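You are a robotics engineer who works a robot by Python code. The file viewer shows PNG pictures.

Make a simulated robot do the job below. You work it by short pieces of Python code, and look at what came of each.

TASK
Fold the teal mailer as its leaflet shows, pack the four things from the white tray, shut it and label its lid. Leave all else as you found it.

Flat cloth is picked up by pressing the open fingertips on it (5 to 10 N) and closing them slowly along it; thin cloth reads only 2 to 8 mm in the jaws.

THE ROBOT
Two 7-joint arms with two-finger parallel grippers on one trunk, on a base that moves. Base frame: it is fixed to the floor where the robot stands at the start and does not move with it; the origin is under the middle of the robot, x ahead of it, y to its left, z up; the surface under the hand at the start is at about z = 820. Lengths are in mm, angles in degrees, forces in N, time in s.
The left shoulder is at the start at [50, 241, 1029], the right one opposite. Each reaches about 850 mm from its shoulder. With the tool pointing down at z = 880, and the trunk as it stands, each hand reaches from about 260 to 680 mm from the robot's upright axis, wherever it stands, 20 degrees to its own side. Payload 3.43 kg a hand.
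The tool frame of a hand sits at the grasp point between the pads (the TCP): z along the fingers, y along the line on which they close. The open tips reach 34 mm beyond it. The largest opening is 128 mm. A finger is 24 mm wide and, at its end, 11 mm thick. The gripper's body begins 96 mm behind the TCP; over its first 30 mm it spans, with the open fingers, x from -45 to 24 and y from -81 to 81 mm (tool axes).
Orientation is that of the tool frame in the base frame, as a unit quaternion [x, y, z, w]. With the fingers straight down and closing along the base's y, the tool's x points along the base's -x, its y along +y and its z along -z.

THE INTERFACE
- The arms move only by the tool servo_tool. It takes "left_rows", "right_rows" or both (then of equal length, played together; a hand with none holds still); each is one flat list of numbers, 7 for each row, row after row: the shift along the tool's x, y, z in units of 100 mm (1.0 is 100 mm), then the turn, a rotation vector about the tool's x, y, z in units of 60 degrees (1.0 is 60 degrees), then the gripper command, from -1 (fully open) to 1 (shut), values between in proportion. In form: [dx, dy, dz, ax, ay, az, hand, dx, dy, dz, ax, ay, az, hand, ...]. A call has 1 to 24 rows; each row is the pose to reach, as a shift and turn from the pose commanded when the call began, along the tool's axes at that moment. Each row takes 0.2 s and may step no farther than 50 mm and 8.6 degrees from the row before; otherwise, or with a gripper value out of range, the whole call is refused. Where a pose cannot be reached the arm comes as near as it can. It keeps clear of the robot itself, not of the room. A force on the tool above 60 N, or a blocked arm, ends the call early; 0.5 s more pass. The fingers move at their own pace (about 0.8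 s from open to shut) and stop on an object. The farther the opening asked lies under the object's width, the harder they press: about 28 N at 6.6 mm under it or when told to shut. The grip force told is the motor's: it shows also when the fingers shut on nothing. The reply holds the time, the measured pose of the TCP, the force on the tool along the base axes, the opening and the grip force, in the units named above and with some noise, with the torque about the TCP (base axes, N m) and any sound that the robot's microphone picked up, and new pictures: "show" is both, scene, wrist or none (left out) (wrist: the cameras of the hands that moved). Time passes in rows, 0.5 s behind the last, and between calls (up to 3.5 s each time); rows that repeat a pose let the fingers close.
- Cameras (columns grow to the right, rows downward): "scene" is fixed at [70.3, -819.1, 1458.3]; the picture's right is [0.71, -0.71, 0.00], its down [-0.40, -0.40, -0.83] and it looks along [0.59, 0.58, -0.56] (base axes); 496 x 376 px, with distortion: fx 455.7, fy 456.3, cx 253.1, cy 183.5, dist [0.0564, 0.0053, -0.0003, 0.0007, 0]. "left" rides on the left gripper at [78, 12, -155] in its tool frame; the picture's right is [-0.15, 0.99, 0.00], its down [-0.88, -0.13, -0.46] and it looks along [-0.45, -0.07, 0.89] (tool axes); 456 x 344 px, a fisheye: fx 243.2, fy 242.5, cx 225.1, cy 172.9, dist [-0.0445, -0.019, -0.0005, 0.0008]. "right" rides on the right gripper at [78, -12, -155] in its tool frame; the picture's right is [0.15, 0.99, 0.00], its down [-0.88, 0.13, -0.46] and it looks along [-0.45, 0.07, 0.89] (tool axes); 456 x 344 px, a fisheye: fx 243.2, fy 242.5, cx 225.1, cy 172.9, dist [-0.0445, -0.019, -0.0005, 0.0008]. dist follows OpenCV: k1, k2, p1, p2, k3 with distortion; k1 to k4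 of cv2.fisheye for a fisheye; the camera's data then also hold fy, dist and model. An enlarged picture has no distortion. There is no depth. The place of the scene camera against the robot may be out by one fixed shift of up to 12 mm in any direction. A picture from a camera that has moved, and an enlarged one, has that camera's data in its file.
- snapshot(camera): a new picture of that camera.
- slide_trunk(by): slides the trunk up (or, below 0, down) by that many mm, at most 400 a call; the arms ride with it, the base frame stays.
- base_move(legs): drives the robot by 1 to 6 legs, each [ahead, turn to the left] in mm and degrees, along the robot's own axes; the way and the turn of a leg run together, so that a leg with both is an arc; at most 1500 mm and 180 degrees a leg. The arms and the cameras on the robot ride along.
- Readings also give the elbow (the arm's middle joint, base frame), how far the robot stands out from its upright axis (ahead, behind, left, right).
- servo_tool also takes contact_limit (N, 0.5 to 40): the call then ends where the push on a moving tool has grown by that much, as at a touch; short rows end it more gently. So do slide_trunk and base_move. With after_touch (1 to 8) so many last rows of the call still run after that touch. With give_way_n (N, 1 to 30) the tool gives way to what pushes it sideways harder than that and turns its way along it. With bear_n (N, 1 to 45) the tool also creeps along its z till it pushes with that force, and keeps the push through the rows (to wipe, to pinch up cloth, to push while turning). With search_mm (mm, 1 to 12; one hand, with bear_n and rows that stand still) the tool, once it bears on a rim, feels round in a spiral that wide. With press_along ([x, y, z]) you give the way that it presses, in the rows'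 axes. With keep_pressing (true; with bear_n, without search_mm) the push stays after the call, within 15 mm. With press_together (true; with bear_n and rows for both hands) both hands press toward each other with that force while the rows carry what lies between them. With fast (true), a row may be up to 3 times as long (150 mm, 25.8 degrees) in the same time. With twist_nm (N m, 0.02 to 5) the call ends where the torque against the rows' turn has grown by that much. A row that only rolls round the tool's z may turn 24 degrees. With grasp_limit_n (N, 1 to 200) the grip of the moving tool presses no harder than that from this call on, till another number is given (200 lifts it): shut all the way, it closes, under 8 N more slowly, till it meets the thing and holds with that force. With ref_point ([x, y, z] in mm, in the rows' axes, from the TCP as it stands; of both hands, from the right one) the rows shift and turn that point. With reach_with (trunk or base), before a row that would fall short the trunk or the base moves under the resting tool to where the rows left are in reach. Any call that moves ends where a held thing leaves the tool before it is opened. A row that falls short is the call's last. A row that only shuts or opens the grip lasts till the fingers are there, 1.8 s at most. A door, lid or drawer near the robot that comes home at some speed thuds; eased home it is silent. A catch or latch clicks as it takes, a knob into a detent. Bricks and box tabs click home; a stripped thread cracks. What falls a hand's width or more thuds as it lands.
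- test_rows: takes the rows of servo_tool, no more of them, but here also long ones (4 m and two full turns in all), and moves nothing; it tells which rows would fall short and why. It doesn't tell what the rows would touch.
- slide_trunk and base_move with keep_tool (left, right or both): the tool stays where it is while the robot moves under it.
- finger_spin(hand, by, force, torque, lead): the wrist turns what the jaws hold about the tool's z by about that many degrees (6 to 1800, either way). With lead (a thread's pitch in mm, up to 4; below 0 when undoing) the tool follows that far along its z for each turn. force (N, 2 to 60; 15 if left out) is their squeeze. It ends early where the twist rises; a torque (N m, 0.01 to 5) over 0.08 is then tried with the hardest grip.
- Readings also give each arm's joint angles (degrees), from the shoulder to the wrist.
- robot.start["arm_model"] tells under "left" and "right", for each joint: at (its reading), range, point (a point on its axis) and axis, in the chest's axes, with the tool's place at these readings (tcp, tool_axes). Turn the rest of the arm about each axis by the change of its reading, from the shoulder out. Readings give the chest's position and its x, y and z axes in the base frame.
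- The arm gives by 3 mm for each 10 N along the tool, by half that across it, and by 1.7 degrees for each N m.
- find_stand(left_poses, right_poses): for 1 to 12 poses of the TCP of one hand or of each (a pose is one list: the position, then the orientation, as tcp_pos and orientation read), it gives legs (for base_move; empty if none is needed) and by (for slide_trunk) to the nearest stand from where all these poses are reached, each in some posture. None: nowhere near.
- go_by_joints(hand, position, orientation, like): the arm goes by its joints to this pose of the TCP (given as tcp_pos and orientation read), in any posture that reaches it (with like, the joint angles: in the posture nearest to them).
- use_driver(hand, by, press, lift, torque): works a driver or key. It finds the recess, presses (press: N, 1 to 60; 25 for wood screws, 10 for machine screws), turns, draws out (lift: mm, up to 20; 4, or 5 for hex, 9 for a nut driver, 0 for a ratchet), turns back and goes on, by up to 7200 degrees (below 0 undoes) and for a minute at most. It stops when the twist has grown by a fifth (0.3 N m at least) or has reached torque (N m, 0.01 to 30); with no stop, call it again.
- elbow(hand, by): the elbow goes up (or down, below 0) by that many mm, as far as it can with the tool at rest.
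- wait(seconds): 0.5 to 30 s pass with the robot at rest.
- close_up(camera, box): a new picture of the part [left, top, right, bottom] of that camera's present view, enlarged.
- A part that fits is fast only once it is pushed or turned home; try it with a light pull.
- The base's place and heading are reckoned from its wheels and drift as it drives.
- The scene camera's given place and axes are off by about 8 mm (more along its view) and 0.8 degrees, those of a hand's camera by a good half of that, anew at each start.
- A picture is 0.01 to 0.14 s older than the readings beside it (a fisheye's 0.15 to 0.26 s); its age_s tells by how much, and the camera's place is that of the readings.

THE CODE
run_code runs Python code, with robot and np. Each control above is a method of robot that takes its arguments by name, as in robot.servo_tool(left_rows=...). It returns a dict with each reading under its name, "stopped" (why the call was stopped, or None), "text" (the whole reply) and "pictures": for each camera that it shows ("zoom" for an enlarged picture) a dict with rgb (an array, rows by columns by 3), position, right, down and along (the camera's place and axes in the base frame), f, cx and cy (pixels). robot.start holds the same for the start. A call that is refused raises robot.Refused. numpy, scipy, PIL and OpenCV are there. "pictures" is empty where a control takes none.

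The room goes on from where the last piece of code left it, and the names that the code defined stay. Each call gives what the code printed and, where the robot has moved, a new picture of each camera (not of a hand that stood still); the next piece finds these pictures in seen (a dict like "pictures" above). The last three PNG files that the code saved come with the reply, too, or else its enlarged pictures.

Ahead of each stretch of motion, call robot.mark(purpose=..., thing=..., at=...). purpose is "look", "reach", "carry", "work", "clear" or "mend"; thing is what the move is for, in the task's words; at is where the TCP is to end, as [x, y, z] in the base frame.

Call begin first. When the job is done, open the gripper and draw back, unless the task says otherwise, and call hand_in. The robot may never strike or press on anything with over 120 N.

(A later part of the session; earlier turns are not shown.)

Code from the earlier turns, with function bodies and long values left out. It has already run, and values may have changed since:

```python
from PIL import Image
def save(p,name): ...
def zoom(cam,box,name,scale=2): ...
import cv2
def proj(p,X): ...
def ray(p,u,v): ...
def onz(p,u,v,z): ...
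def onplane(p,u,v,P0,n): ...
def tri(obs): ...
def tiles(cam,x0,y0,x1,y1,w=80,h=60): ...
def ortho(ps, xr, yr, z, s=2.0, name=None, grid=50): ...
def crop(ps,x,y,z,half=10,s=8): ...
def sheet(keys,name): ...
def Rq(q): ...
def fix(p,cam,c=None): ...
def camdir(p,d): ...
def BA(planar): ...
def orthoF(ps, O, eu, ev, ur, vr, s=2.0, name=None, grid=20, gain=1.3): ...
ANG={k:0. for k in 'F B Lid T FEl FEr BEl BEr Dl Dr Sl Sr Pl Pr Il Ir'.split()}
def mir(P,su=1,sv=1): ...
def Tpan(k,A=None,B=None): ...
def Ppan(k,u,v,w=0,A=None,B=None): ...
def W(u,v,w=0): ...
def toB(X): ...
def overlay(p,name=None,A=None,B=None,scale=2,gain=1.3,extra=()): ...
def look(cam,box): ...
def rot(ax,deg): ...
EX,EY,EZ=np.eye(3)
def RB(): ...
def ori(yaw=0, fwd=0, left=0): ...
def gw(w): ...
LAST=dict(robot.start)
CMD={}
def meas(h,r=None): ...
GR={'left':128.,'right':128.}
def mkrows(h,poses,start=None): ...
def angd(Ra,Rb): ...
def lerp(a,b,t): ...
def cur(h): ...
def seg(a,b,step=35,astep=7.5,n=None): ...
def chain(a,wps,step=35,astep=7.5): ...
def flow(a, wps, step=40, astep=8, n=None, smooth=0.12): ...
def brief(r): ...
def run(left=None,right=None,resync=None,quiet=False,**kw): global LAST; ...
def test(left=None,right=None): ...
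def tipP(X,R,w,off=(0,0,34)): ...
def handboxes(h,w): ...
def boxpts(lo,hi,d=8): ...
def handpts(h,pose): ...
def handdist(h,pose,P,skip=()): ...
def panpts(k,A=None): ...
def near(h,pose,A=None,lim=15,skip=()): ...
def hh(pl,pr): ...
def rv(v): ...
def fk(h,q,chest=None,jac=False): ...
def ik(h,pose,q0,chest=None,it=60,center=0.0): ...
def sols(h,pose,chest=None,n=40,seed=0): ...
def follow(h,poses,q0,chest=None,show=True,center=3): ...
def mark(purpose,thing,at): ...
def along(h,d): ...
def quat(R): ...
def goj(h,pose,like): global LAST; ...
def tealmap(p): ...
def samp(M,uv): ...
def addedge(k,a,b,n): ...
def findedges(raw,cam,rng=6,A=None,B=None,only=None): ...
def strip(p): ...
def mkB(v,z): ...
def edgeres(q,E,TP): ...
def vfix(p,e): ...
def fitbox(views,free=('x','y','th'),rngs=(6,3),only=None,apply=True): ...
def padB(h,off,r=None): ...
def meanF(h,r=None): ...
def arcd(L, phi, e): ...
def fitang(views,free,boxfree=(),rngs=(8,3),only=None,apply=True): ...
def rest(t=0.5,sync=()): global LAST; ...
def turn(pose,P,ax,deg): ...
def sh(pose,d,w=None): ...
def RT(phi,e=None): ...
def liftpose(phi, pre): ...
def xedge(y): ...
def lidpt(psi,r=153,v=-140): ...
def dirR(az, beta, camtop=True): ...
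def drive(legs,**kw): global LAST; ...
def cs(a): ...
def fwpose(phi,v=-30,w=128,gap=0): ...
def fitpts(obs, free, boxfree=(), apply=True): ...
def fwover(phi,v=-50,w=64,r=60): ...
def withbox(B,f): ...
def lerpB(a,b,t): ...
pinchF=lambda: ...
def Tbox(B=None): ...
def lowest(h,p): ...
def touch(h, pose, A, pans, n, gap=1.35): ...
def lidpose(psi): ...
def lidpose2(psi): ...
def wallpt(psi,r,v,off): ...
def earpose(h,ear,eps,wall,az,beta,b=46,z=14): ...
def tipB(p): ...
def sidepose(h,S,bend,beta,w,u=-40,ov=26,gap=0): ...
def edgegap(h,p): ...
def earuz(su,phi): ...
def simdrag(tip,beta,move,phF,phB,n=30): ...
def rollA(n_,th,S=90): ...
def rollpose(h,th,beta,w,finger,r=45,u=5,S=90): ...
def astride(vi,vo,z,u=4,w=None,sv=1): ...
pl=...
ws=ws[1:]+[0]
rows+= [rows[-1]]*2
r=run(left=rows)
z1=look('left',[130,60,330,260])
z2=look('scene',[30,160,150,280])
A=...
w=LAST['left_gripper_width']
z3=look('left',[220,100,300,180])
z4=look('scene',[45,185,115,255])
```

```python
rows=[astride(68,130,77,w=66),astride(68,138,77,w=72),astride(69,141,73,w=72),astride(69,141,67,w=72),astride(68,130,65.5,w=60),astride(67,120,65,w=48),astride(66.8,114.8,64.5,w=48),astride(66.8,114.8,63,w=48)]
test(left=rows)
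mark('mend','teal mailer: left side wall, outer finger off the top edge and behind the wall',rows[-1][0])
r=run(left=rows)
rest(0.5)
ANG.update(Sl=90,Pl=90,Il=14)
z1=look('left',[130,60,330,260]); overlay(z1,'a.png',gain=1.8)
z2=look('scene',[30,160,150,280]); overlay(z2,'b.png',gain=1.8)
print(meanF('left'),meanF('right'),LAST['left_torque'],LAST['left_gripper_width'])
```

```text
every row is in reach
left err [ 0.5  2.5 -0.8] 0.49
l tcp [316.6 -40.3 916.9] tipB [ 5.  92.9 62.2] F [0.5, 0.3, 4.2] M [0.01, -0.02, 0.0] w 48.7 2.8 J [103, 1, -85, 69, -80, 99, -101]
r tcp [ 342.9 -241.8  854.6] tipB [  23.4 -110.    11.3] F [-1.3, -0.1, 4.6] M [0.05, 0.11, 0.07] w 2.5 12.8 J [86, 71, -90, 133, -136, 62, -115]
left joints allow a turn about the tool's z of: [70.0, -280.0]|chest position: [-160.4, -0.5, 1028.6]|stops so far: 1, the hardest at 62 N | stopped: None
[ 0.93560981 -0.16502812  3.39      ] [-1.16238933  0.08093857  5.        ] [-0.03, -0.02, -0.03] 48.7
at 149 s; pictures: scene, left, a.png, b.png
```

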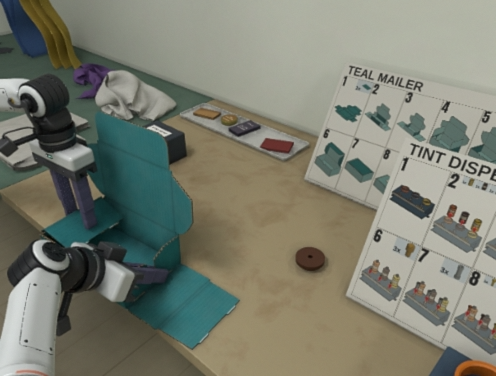

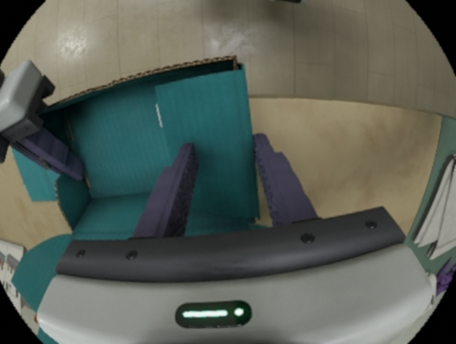

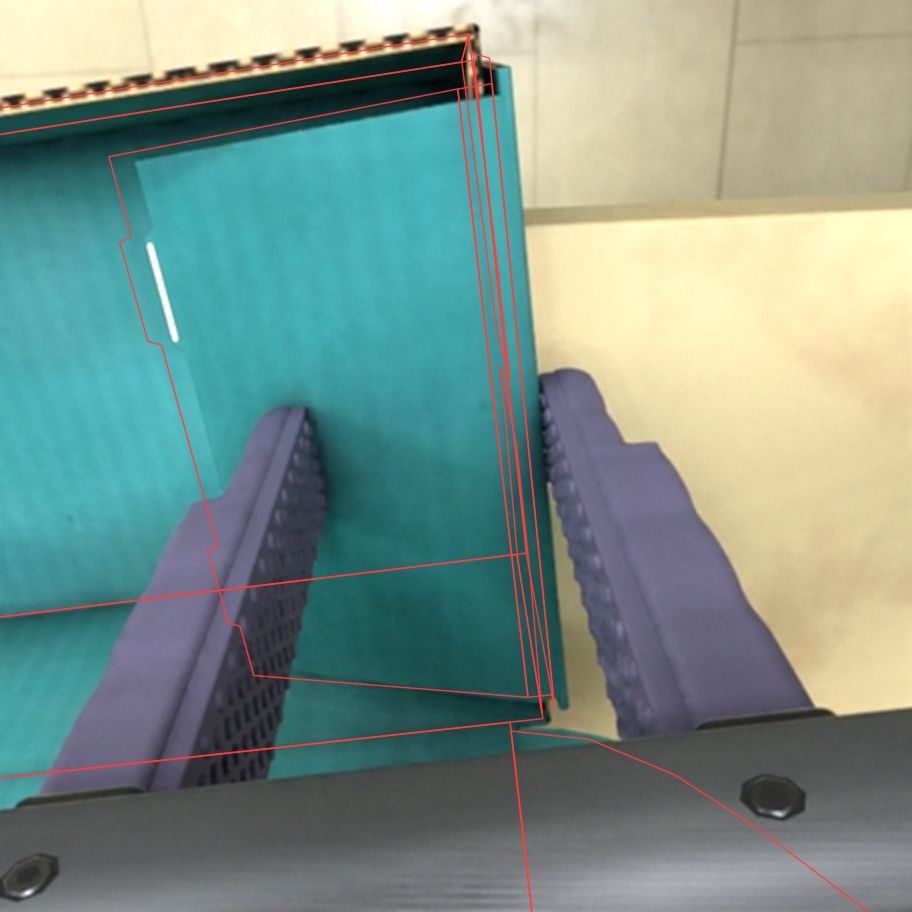

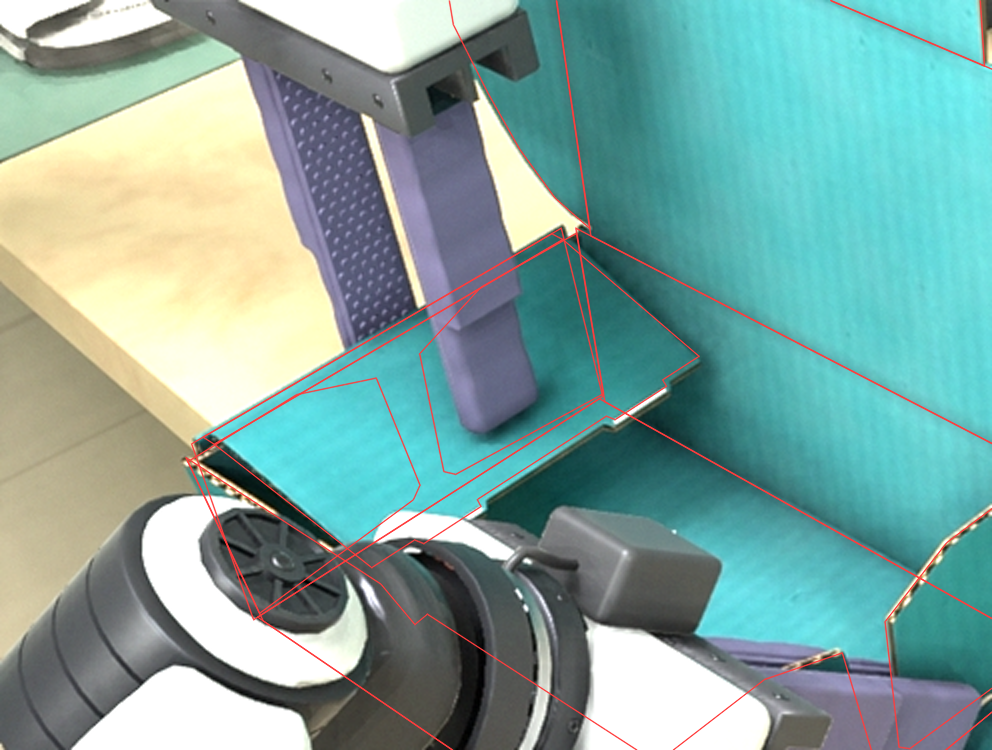

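```python
CMD['left']=sh(meas('left'),-EZ*1.0); print(tipB(CMD['left']))
pl=[(66.6,114.6,58),(69.6,114.6,53),(73,114.6,48),(77,114.6,43),(81.5,114.6,39),(86.5,114.6,35.5),(91.5,114.6,33),(96.5,114.6,31.5),(101,114.6,30.5),(105.8,114.5,30)]
rows=[astride(*p) for p in pl]
rows[-1]=(rows[-1][0],rows[-1][1],0)
rows+=[rows[-1]]*2
print([round(r[2],1) for r in rows]); test(left=rows)
mark('work','teal mailer: left inner wall, rolled down and pressed out against the ears',rows[-1][0])
r=run(left=rows,contact_limit=25)
rest(0.5)
ANG.update(Sl=90,Pl=90,Il=90)
z1=look('left',[130,60,330,260]); overlay(z1,'a.png',gain=1.8)
z2=look('scene',[30,160,150,280]); overlay(z2,'b.png',gain=1.8)
print(meanF('left'),meanF('right'),LAST['left_torque'],LAST['left_gripper_width'])
```

```text
Traceback (most recent call last):
  File "code94", line 2, in <module>
    CMD['left']=sh(meas('left'),-EZ*1.0); print(tipB(CMD['left']))
                ~~^^^^^^^^^^^^^^^^^^^^^^
  File "code29", line 4, in sh
    def sh(pose,d,w=None): return (pose[0]+np.asarray(d,float),pose[1],pose[2] if w is None else w)
                                                                       ~~~~^^^
IndexError: tuple index out of range
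at 149 s; pictures: none, as the robot has not moved
```

```python
m=meas('left'); CMD['left']=(m[0]-EZ*1.0,m[1]); print(tipB(CMD['left']))
pl=[(66.6,114.6,58),(69.6,114.6,53),(73,114.6,48),(77,114.6,43),(81.5,114.6,39),(86.5,114.6,35.5),(91.5,114.6,33),(96.5,114.6,31.5),(101,114.6,30.5),(105.8,114.5,30)]
rows=[astride(*p) for p in pl]
rows[-1]=(rows[-1][0],rows[-1][1],0)
rows+=[rows[-1]]*2
print([round(r[2],1) for r in rows]); test(left=rows)
mark('work','teal mailer: left inner wall, rolled down and pressed out against the ears',rows[-1][0])
r=run(left=rows,contact_limit=25)
rest(0.5)
ANG.update(Sl=90,Pl=90,Il=90)
z1=look('left',[130,60,330,260]); overlay(z1,'a.png',gain=1.8)
z2=look('scene',[30,160,150,280]); overlay(z2,'b.png',gain=1.8)
print(meanF('left'),meanF('right'),LAST['left_torque'],LAST['left_gripper_width'])
```

```text
[ 5. 93. 61.]
[48.0, 45.0, 41.6, 37.6, 33.1, 28.1, 23.1, 18.1, 13.6, 0, 0, 0]
every row is in reach
left err [-1.2 -3.9  5.6] 0.7
l tcp [311.7 -27.6 890.3] tipB [  2.  106.1  35.6] F [2.2, -3.2, 12.5] M [-0.42, -0.06, -0.01] w 16.3 15.1 J [100, 5, -86, 75, -81, 96, -100]
r tcp [ 344.5 -242.1  853.5] tipB [  24.9 -110.5   10.2] F [-0.8, -2.7, 5.2] M [0.04, -0.02, 0.06] w 2.5 13.3 J [86, 71, -90, 133, -136, 62, -115]
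left joints allow a turn about the tool's z of: [70.0, -300.0]|chest position: [-160.6, -0.8, 1028.6]|stops so far: 1, the hardest at 62 N | stopped: None
[ 1.48909612 -2.69946157 11.47      ] [-0.63465609 -1.44575643  4.84      ] [-0.45, -0.04, -0.01] 15.9
at 152 s; pictures: scene, left, a.png, b.png
```

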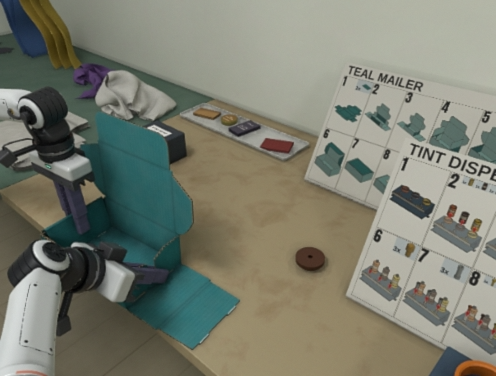

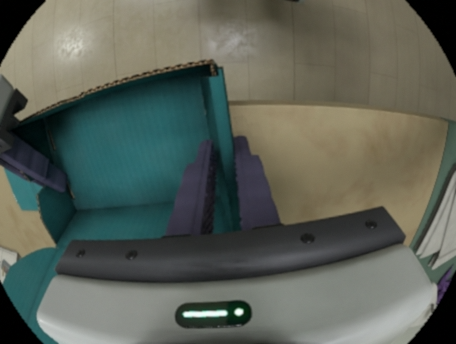

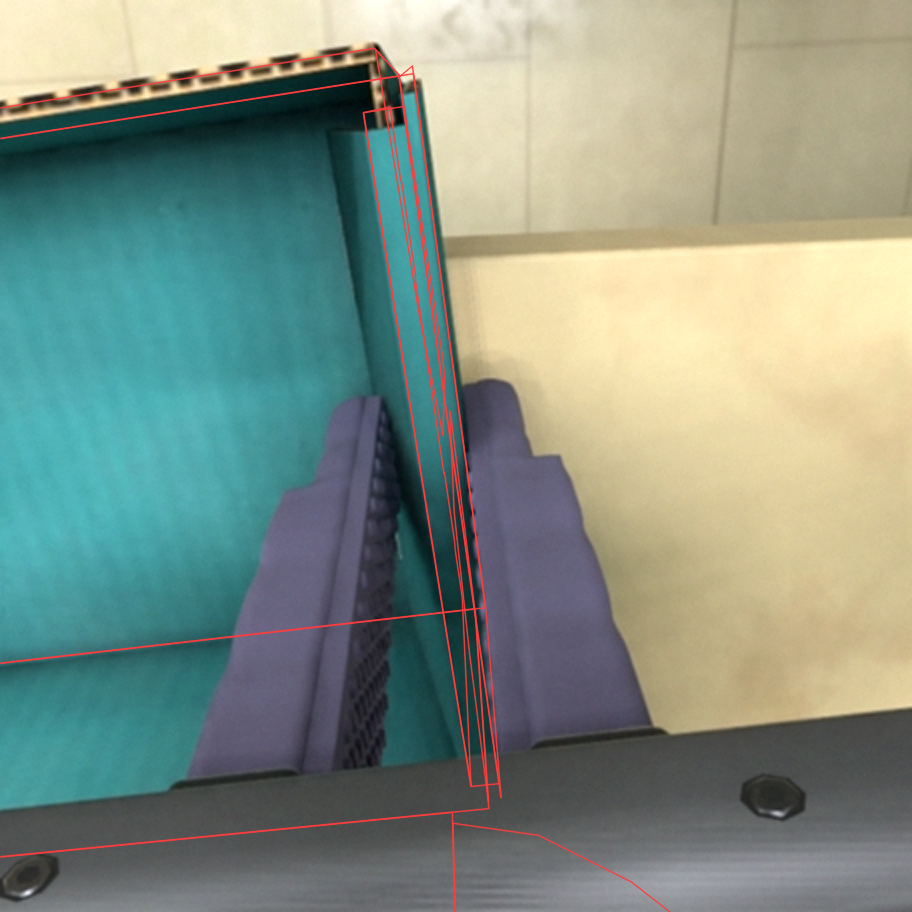

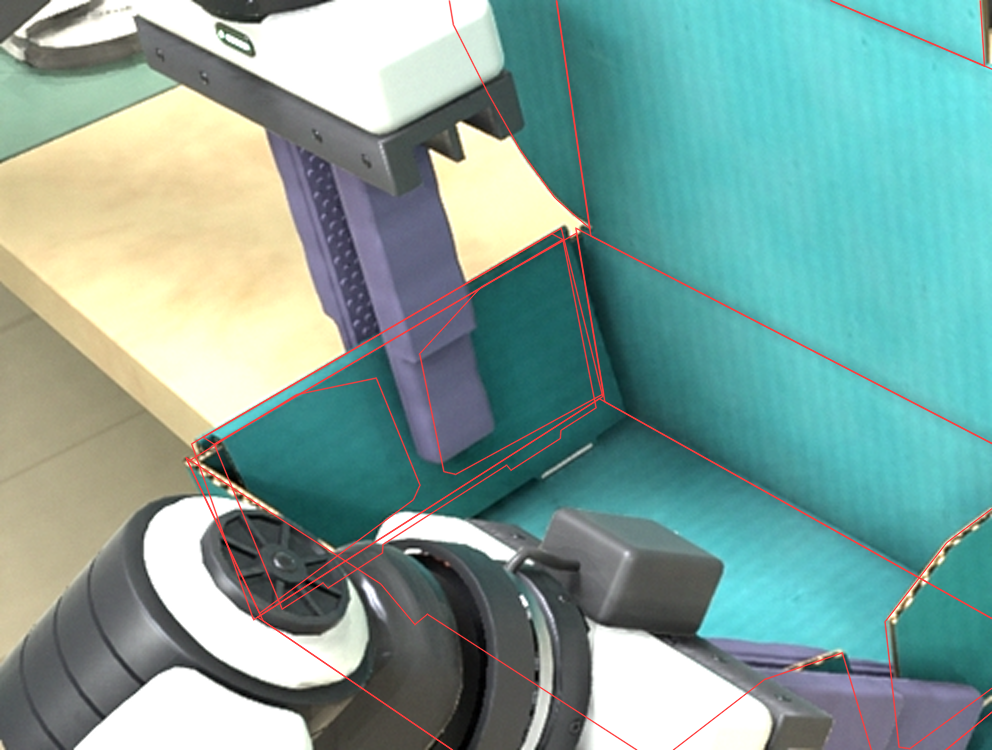

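```python
rows=[astride(104,114.5,33,u=3,w=0),astride(104.5,114.5,36,u=3,w=0),astride(105.5,114.5,38,u=3,w=0)]
rows+=[rows[-1]]*3
mark('work','teal mailer: left inner wall, pressed out until its tabs drop',rows[-1][0])
r=run(left=rows,grasp_limit_n=200)
z1=look('left',[130,60,330,260]); overlay(z1,'a.png',gain=1.8)
z2=look('scene',[30,160,150,280]); overlay(z2,'b.png',gain=1.8)
print(meanF('left'),meanF('right'),LAST['left_torque'],LAST['left_gripper_width'])
```

```text
left err [ 0.6 -0.1 -0.3] 0.6
l tcp [312.6 -24.1 892.4] tipB [  3.6 110.1  37.7] F [0.0, 2.2, -1.9] M [0.02, 0.08, 0.01] w 8.4 23.6 J [101, 5, -86, 74, -81, 98, -100]
r tcp [ 344.6 -242.   853.5] tipB [  25.  -110.3   10.2] F [-1.0, -3.2, 5.3] M [0.19, 0.05, 0.14] w 2.5 12.2 J [86, 71, -90, 133, -136, 62, -116]
left joints allow a turn about the tool's z of: [70.0, -300.0]|chest position: [-160.0, -0.6, 1028.5]|stops so far: 1, the hardest at 62 N | stopped: None
[ 1.13191799  2.24527541 -1.18      ] [-1.60017661 -2.50224595  4.55      ] [0.02, 0.08, 0.01] 8.4
at 153 s; pictures: scene, left, a.png, b.png
```

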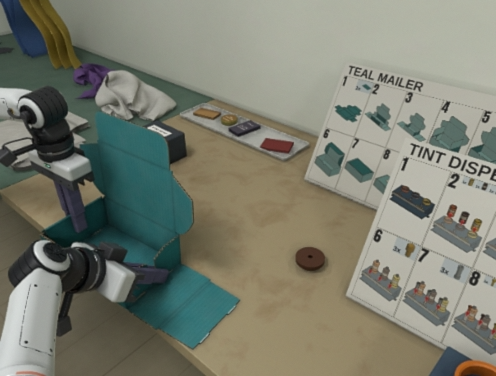

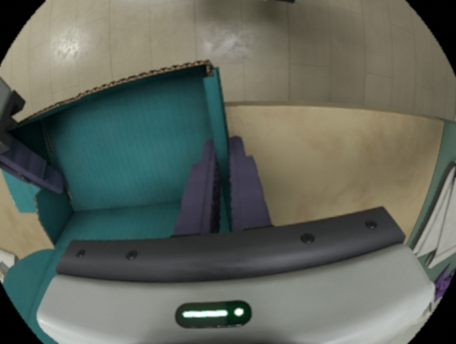

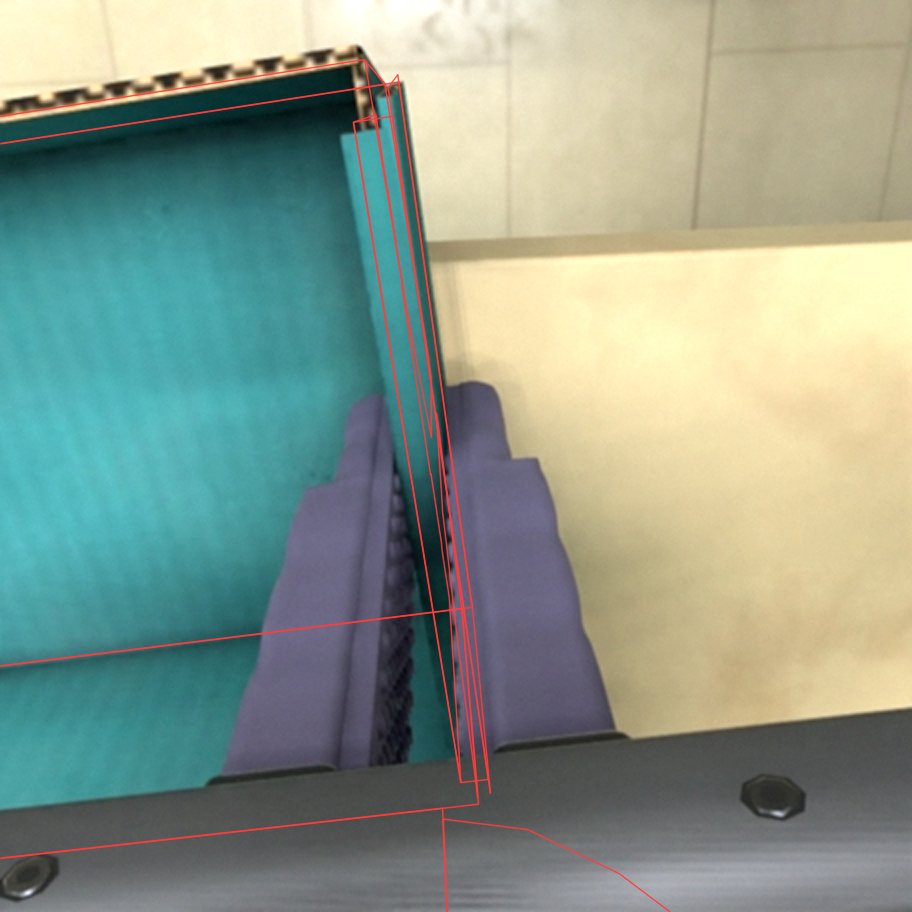

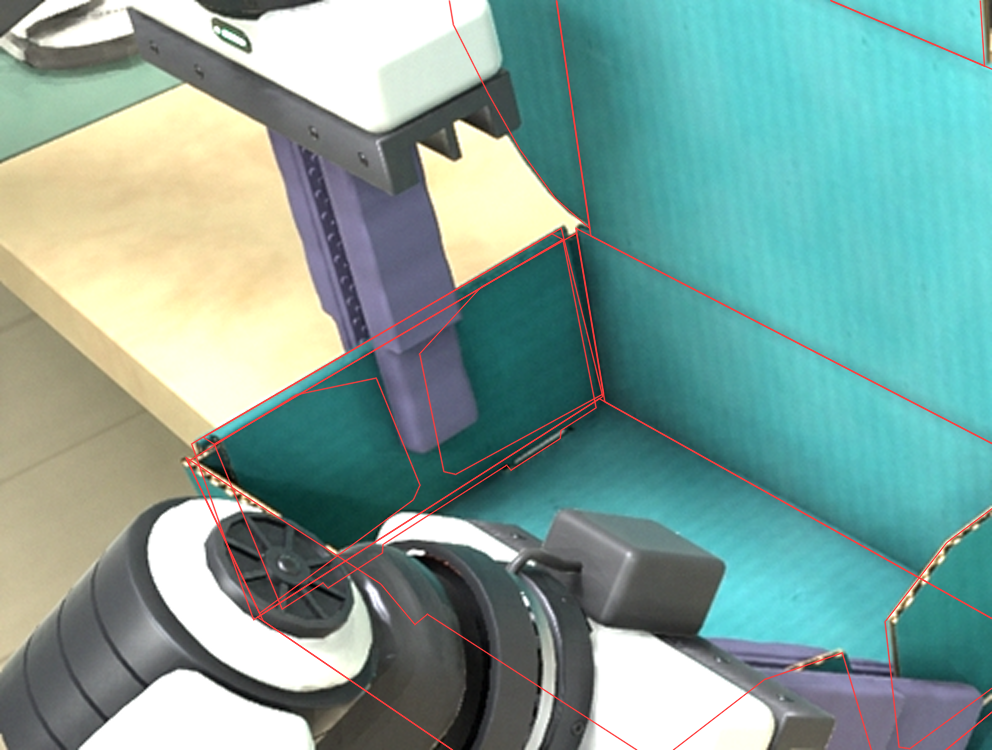

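```python
print(r['text'])
z3=look('scene',[95,212,145,250]); overlay(z3,'a.png',gain=2.6)
z4=look('scene',[45,215,85,245]); Image.fromarray(cv2.resize(np.clip(z4['rgb']*2.2,0,255).astype(np.uint8),None,fx=2,fy=2,interpolation=cv2.INTER_CUBIC)).save('b.png')
z5=look('scene',[105,222,135,244]); Image.fromarray(cv2.resize(np.clip(z5['rgb']*3.0,0,255).astype(np.uint8),None,fx=2,fy=2,interpolation=cv2.INTER_CUBIC)).save('c.png')
```

```text
clock: 153.1
left_tcp_pos: [312.6, -24.1, 892.4]
left_orientation: [-0.083, 0.997, 0.005, -0.001]
left_contact_force: [0.0, 2.2, -1.9]
left_mean force: [0.75, 2.4, -1.18]
left_torque: [0.02, 0.08, 0.01]
left_gripper_width: 8.4
left_finger_force: 23.6
left_joint angles: [100.7, 4.7, -86.5, 74.5, -80.7, 97.5, -99.9]
left_elbow: [197.2, 246.2, 1088.4]
right_tcp_pos: [344.6, -242.0, 853.5]
right_orientation: [-0.076, 0.909, 0.035, 0.408]
right_contact_force: [-1.0, -3.2, 5.3]
right_mean force: [-1.17, -2.73, 4.55]
right_torque: [0.19, 0.05, 0.14]
right_gripper_width: 2.5
right_finger_force: 12.2
right_joint angles: [86.0, 70.9, -89.7, 132.8, -135.6, 61.6, -115.7]
right_elbow: [10.6, -528.4, 1019.6]
left joints allow a turn about the tool's z of: [70.0, -300.0]
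trunk travel left (down, up): [-201.0, 200.0]
robot x, y, heading: [-160.4, -2.9, 0.1]
stands out: [537.0, 280.0, 306.0, 587.0]
chest position: [-160.0, -0.6, 1028.5]
chest axes: [[1.0, 0.0018, 0.0004], [-0.0018, 1.0, -0.0001], [-0.0004, 0.0001, 1.0]]
stops so far: 1, the hardest at 62 N
at 153 s; pictures: a.png, b.png, c.png
```

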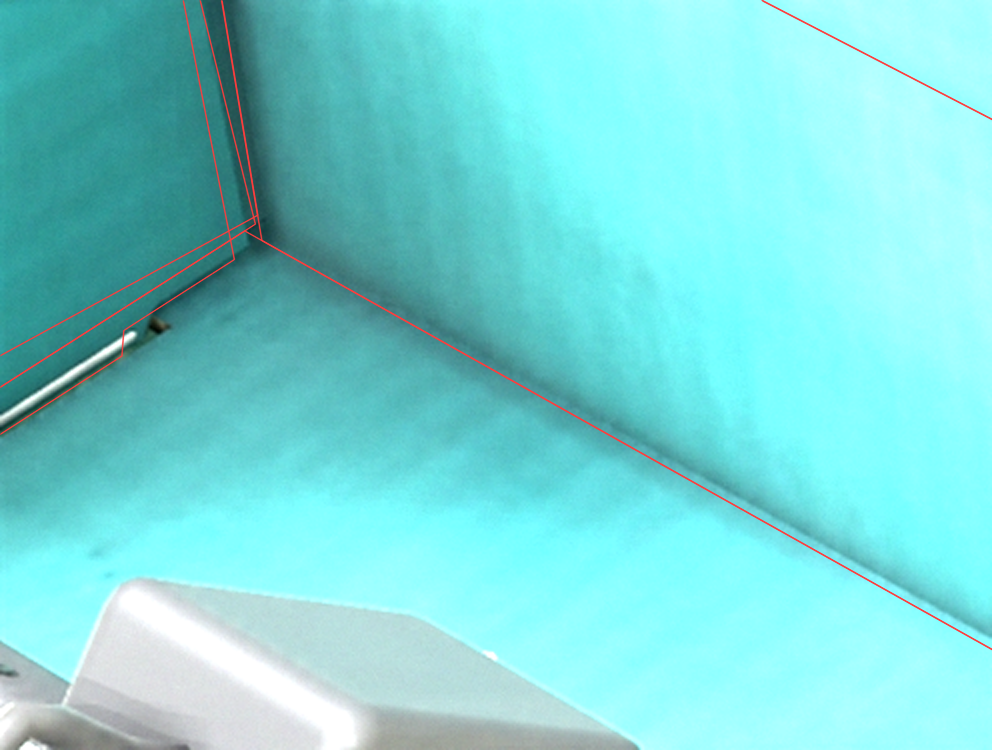

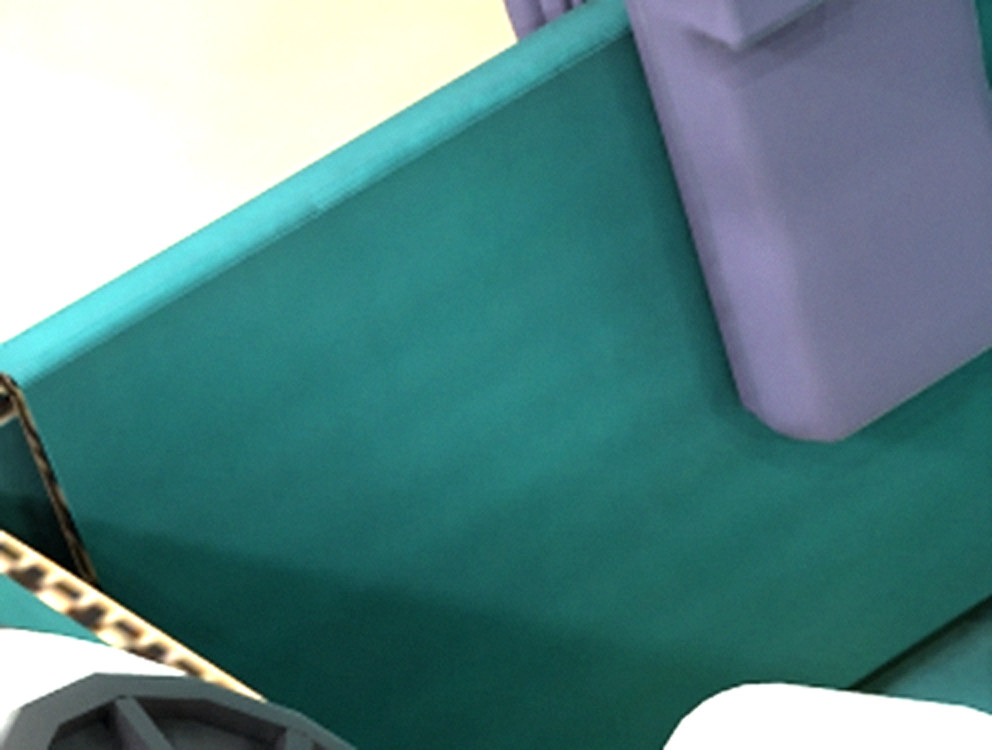

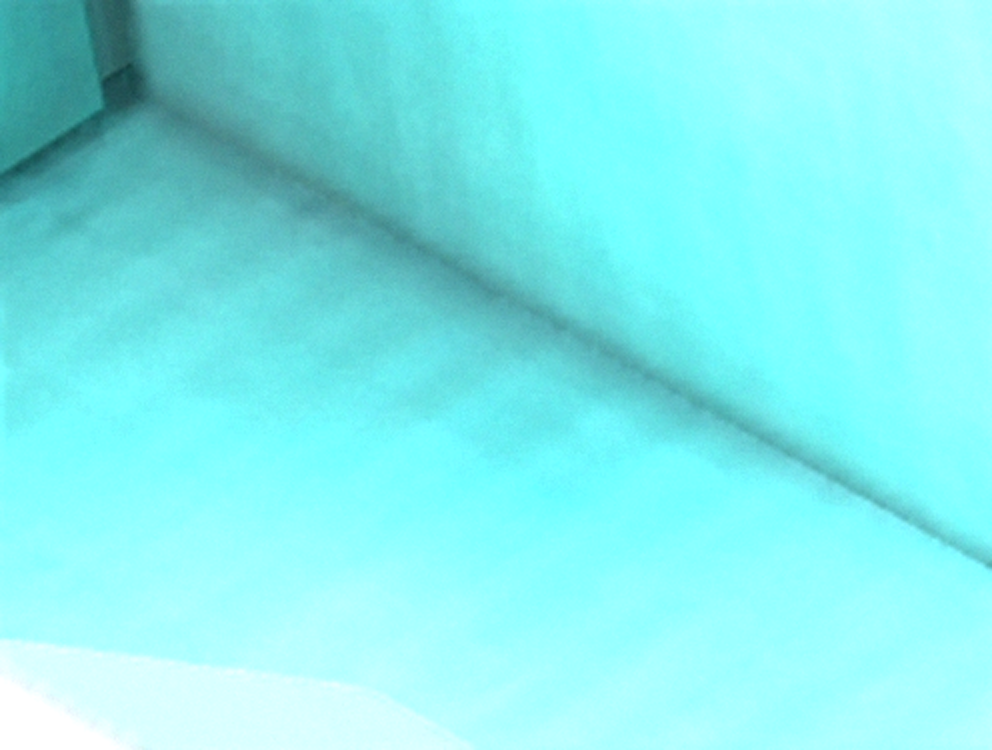

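```python
rows=[astride(105.5,114.5,z,u=3,w=0) for z in (36,33,30,27,24,22)]
rows+=[rows[-1]]*2
mark('work','teal mailer: left inner wall, pressed down until its tabs click',rows[-1][0])
r=run(left=rows,grasp_limit_n=11)
z2=look('scene',[30,160,150,280]); overlay(z2,'b.png',gain=1.8)
z3=look('scene',[80,218,120,248]); overlay(z3,'a.png',gain=2.2)
print(meanF('left'),meanF('right'),LAST['left_torque'],LAST['left_gripper_width'])
```

```text
left err [-0.1 -0.9  9.8] 0.28
l tcp [311.9 -24.9 886.5] tipB [  2.7 109.3  31.8] F [0.0, 4.8, 16.5] M [0.1, -0.01, 0.04] w 9.4 12.2 J [100, 5, -87, 75, -81, 97, -100]
r tcp [ 344.6 -242.   853.5] tipB [  25.  -110.4   10.2] F [1.0, -2.2, 3.6] M [0.03, 0.15, 0.08] w 2.5 13.8 J [86, 71, -90, 133, -136, 62, -116]
left joints allow a turn about the tool's z of: [70.0, -290.0]|chest position: [-160.9, -0.4, 1028.5]|stops so far: 1, the hardest at 62 N | stopped: None
[ 1.35449075  4.69177523 17.83      ] [ 0.23039239 -1.73087242  4.97      ] [0.1, -0.01, 0.04] 9.4
at 155 s; pictures: scene, left, b.png, a.png
```

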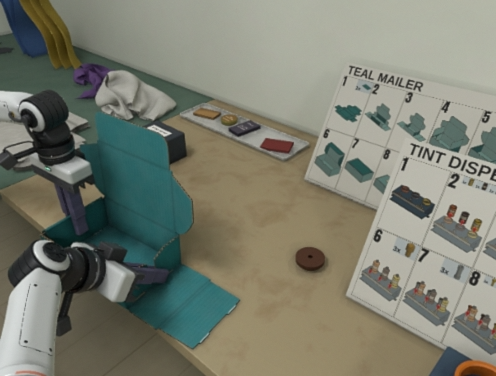

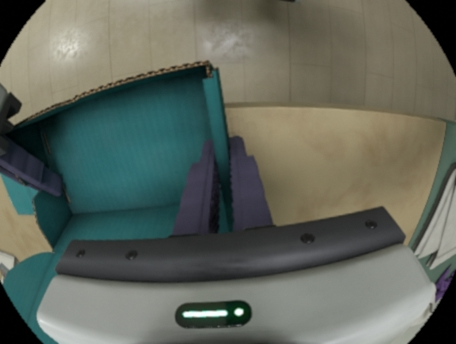

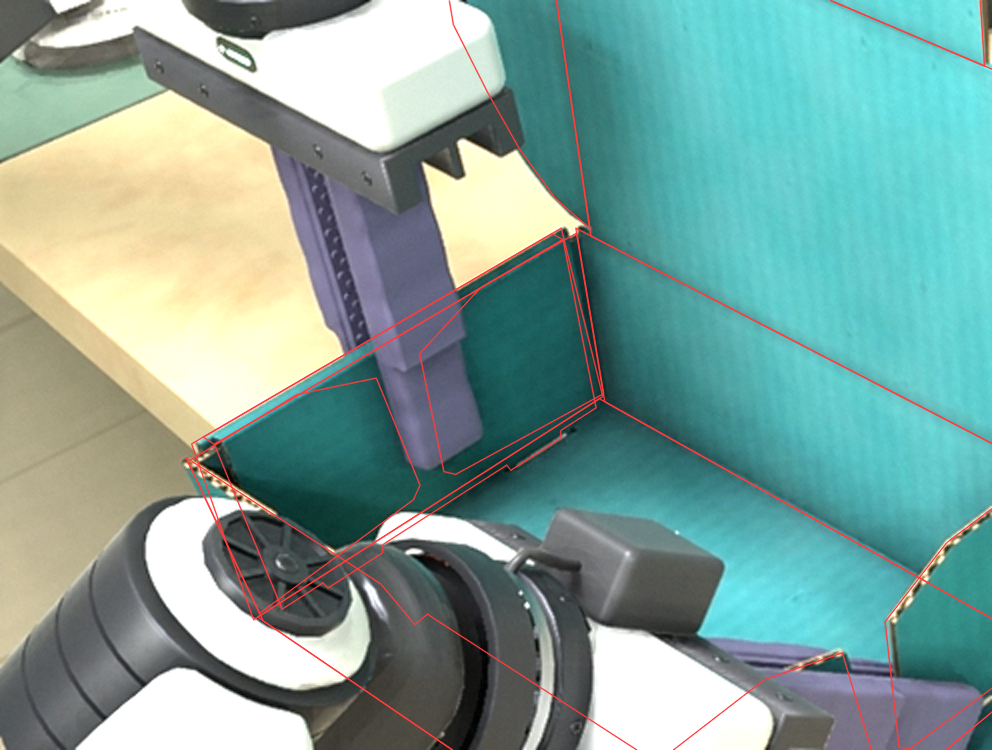

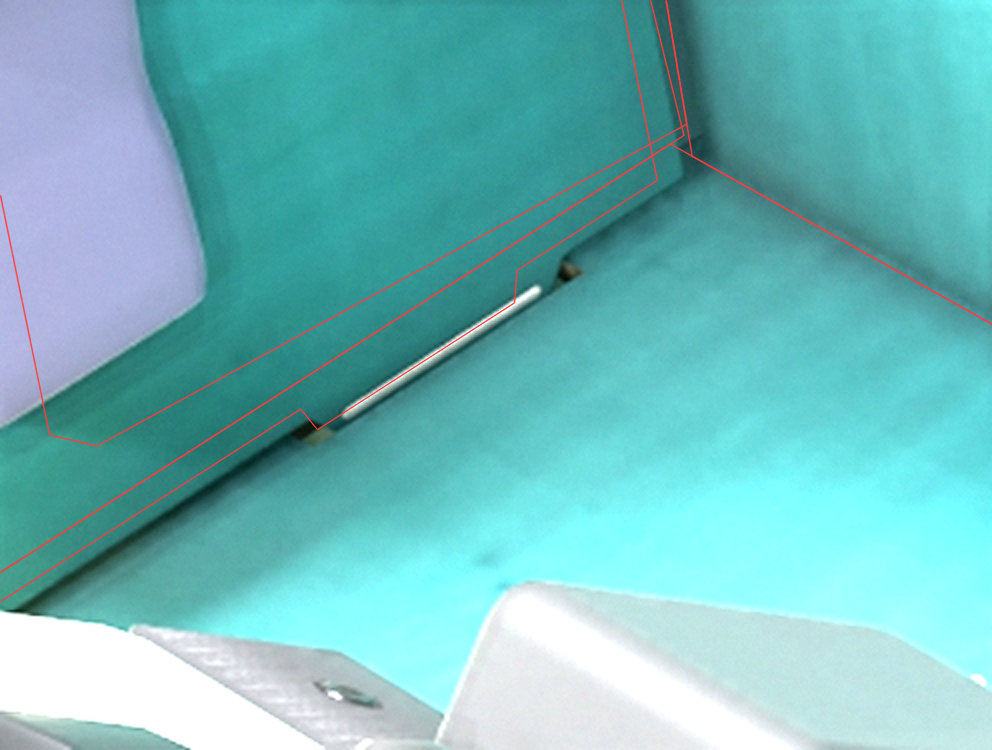

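```python
rows=[astride(106,115,z,u=3,w=0) for z in (24,24,24,22,20,18)]
rows+=[rows[-1]]*2
r=run(left=rows,grasp_limit_n=200)
z2=look('scene',[30,160,150,280]); overlay(z2,'b.png',gain=1.8)
z3=look('scene',[80,218,120,248]); overlay(z3,'a.png',gain=2.2)
print(meanF('left'),meanF('right'),LAST['left_torque'],LAST['left_gripper_width'])
```

```text
left err [-0.1 -1.3 13.4] 0.28
l tcp [311.8 -24.8 886.1] tipB [  2.8 109.4  31.4] F [0.7, 2.8, 23.4] M [0.13, 0.18, 0.03] w 9.1 27.9 J [100, 5, -87, 75, -81, 97, -100]
r tcp [ 344.6 -242.   853.5] tipB [  25.  -110.4   10.2] F [1.1, -1.1, 4.8] M [0.06, 0.0, 0.11] w 2.5 12.7 J [86, 71, -90, 133, -136, 62, -116]
left joints allow a turn about the tool's z of: [70.0, -290.0]|chest position: [-161.3, -1.0, 1028.9]|stops so far: 1, the hardest at 62 N | stopped: None
[ 0.9119192   3.48789383 24.06      ] [ 0.7159737  -2.28765856  4.1       ] [0.13, 0.18, 0.03] 9.1
at 157 s; pictures: scene, b.png, a.png
```

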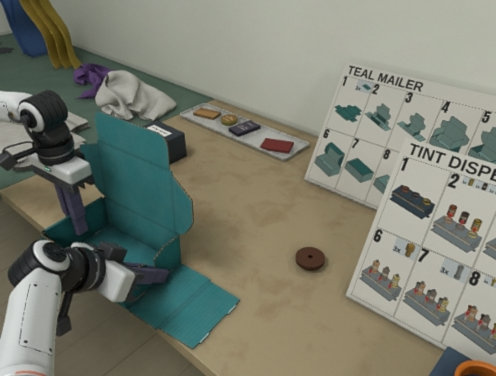

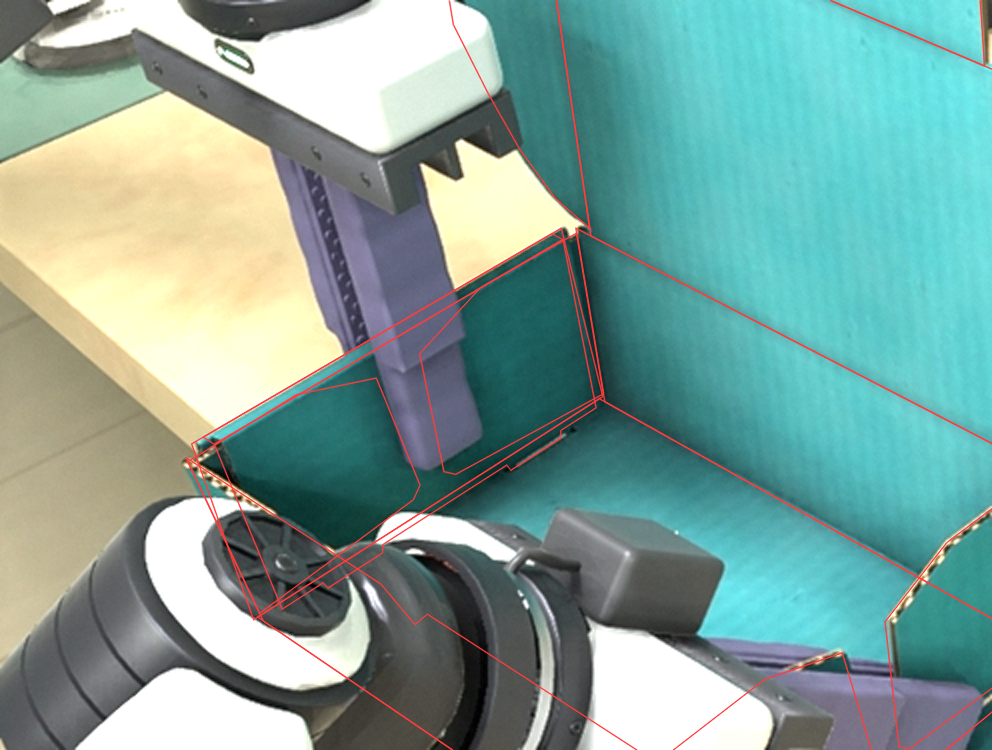

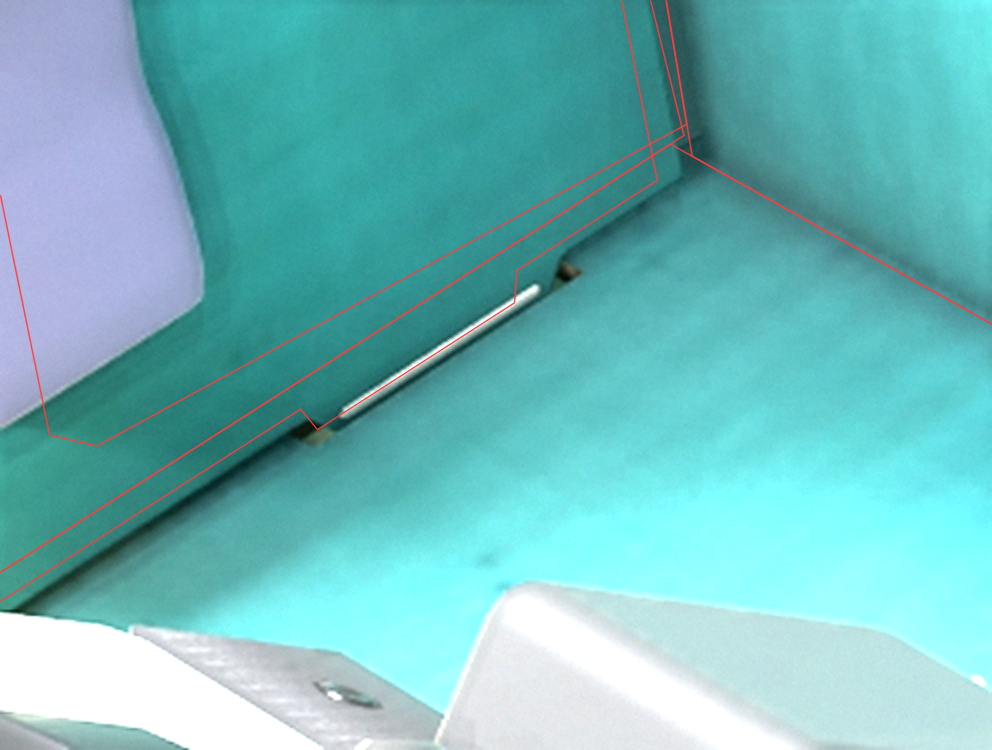

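```python
def big(p,name,gain=2.0,scale=2): Image.fromarray(cv2.resize(np.clip(p['rgb']*float(gain),0,255).astype(np.uint8),None,fx=scale,fy=scale,interpolation=cv2.INTER_CUBIC)).save(name)
za=look('scene',[88,223,110,240]); big(za,'a.png',2.4)
zb=look('scene',[47,222,69,239]); big(zb,'b.png',2.0)
zc=look('left',[190,55,240,105]); big(zc,'c.png',2.0)
```

```text
at 157 s; pictures: a.png, b.png, c.png
```

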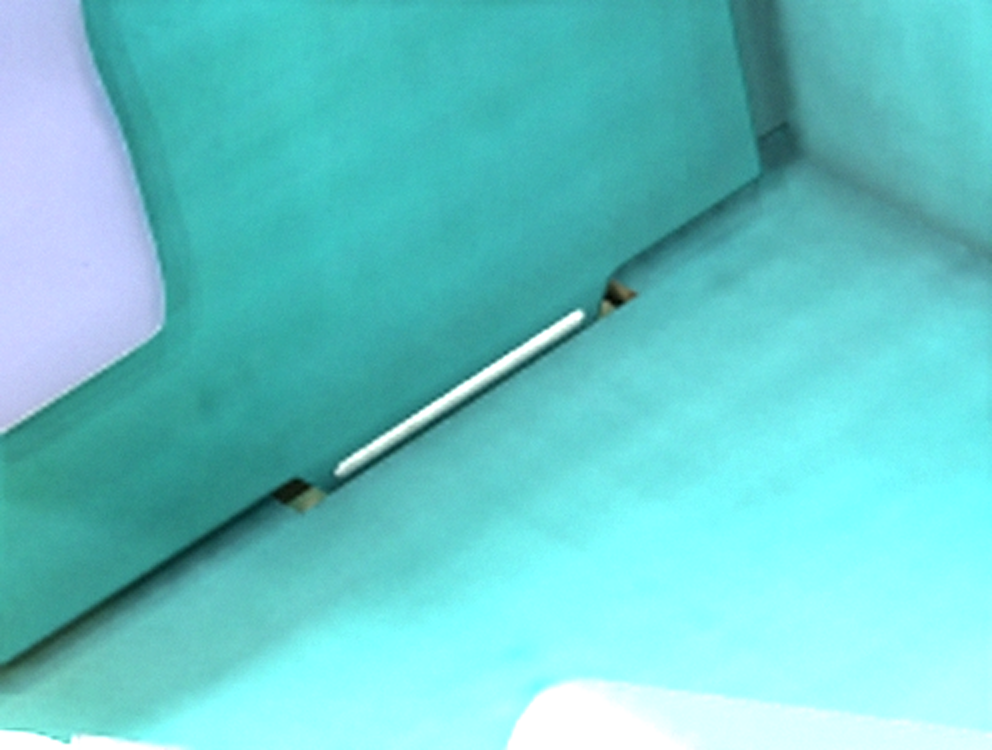

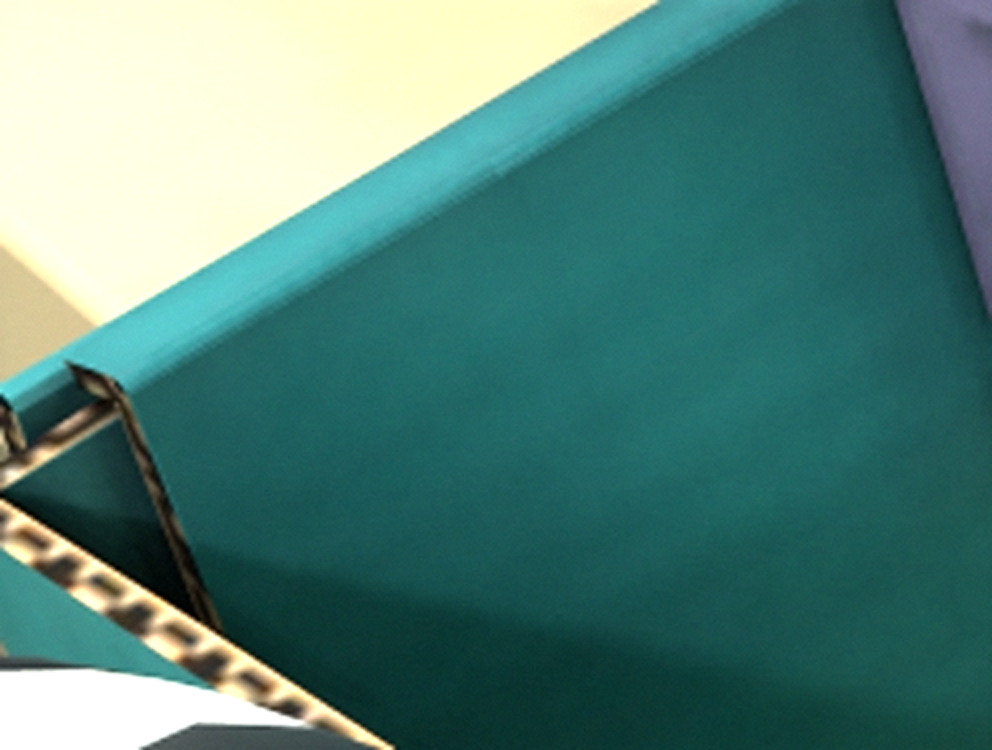

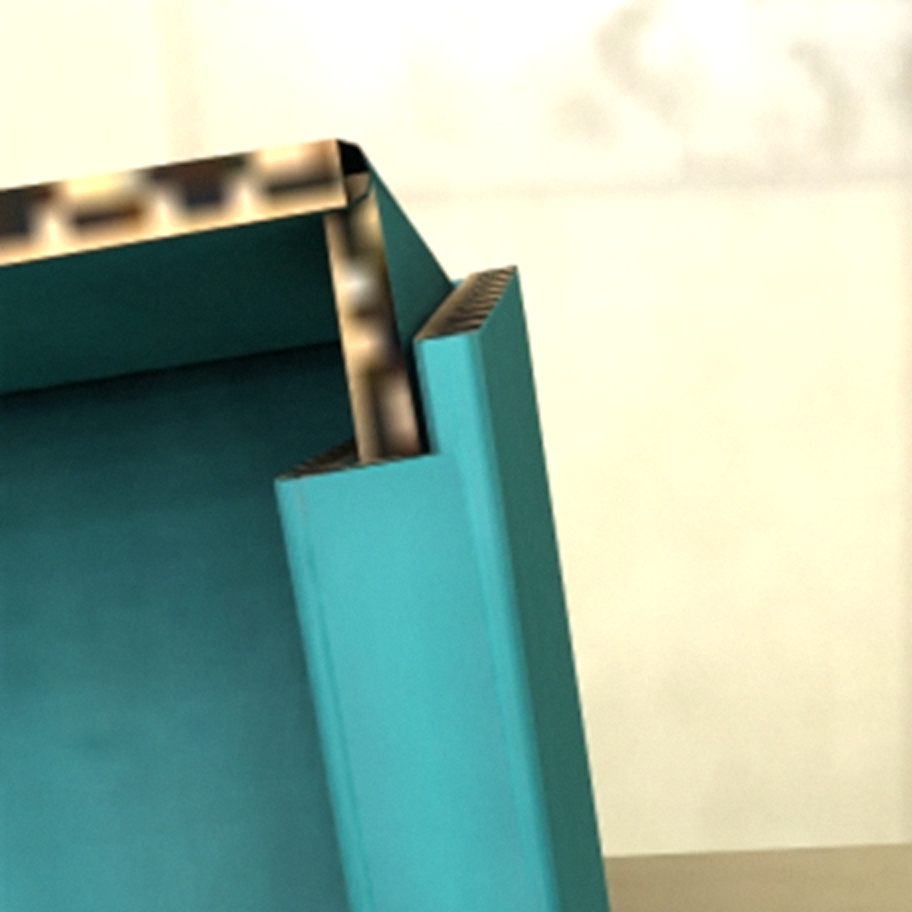

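```python
rows=[astride(v-4.5,v+4.5,z,u=3,w=0) for v,z in ((111.5,24),(112.5,27),(113,26),(113.3,22),(113.5,18),(113.5,15))]
rows+=[rows[-1]]*2
r=run(left=rows,grasp_limit_n=15)
za=look('scene',[88,223,110,240]); big(za,'a.png',2.4)
zc=look('left',[190,55,240,105]); big(zc,'c.png',2.0)
print(meanF('left'),meanF('right'),LAST['left_torque'],LAST['left_gripper_width'])
```

```text
left err [-0.1 -3.7 11.3] 0.2
l tcp [311.3 -24.2 881. ] tipB [  2.4 109.8  26.3] F [1.6, -0.3, 22.6] M [-0.04, -0.06, 0.04] w 9.4 16.4 J [100, 6, -87, 76, -82, 96, -99]
r tcp [ 344.5 -242.   853.5] tipB [  24.9 -110.4   10.2] F [0.5, -1.7, 3.8] M [0.08, 0.05, 0.11] w 2.5 12.6 J [86, 71, -90, 133, -136, 62, -116]
left joints allow a turn about the tool's z of: [70.0, -290.0]|chest position: [-161.2, -1.2, 1028.8]|stops so far: 1, the hardest at 62 N | stopped: None
[ 1.05792485 -0.77317204 22.21      ] [ 0.87629991 -1.56412866  3.66      ] [-0.04, -0.06, 0.04] 9.4
at 158 s; pictures: scene, left, a.png, c.png
```

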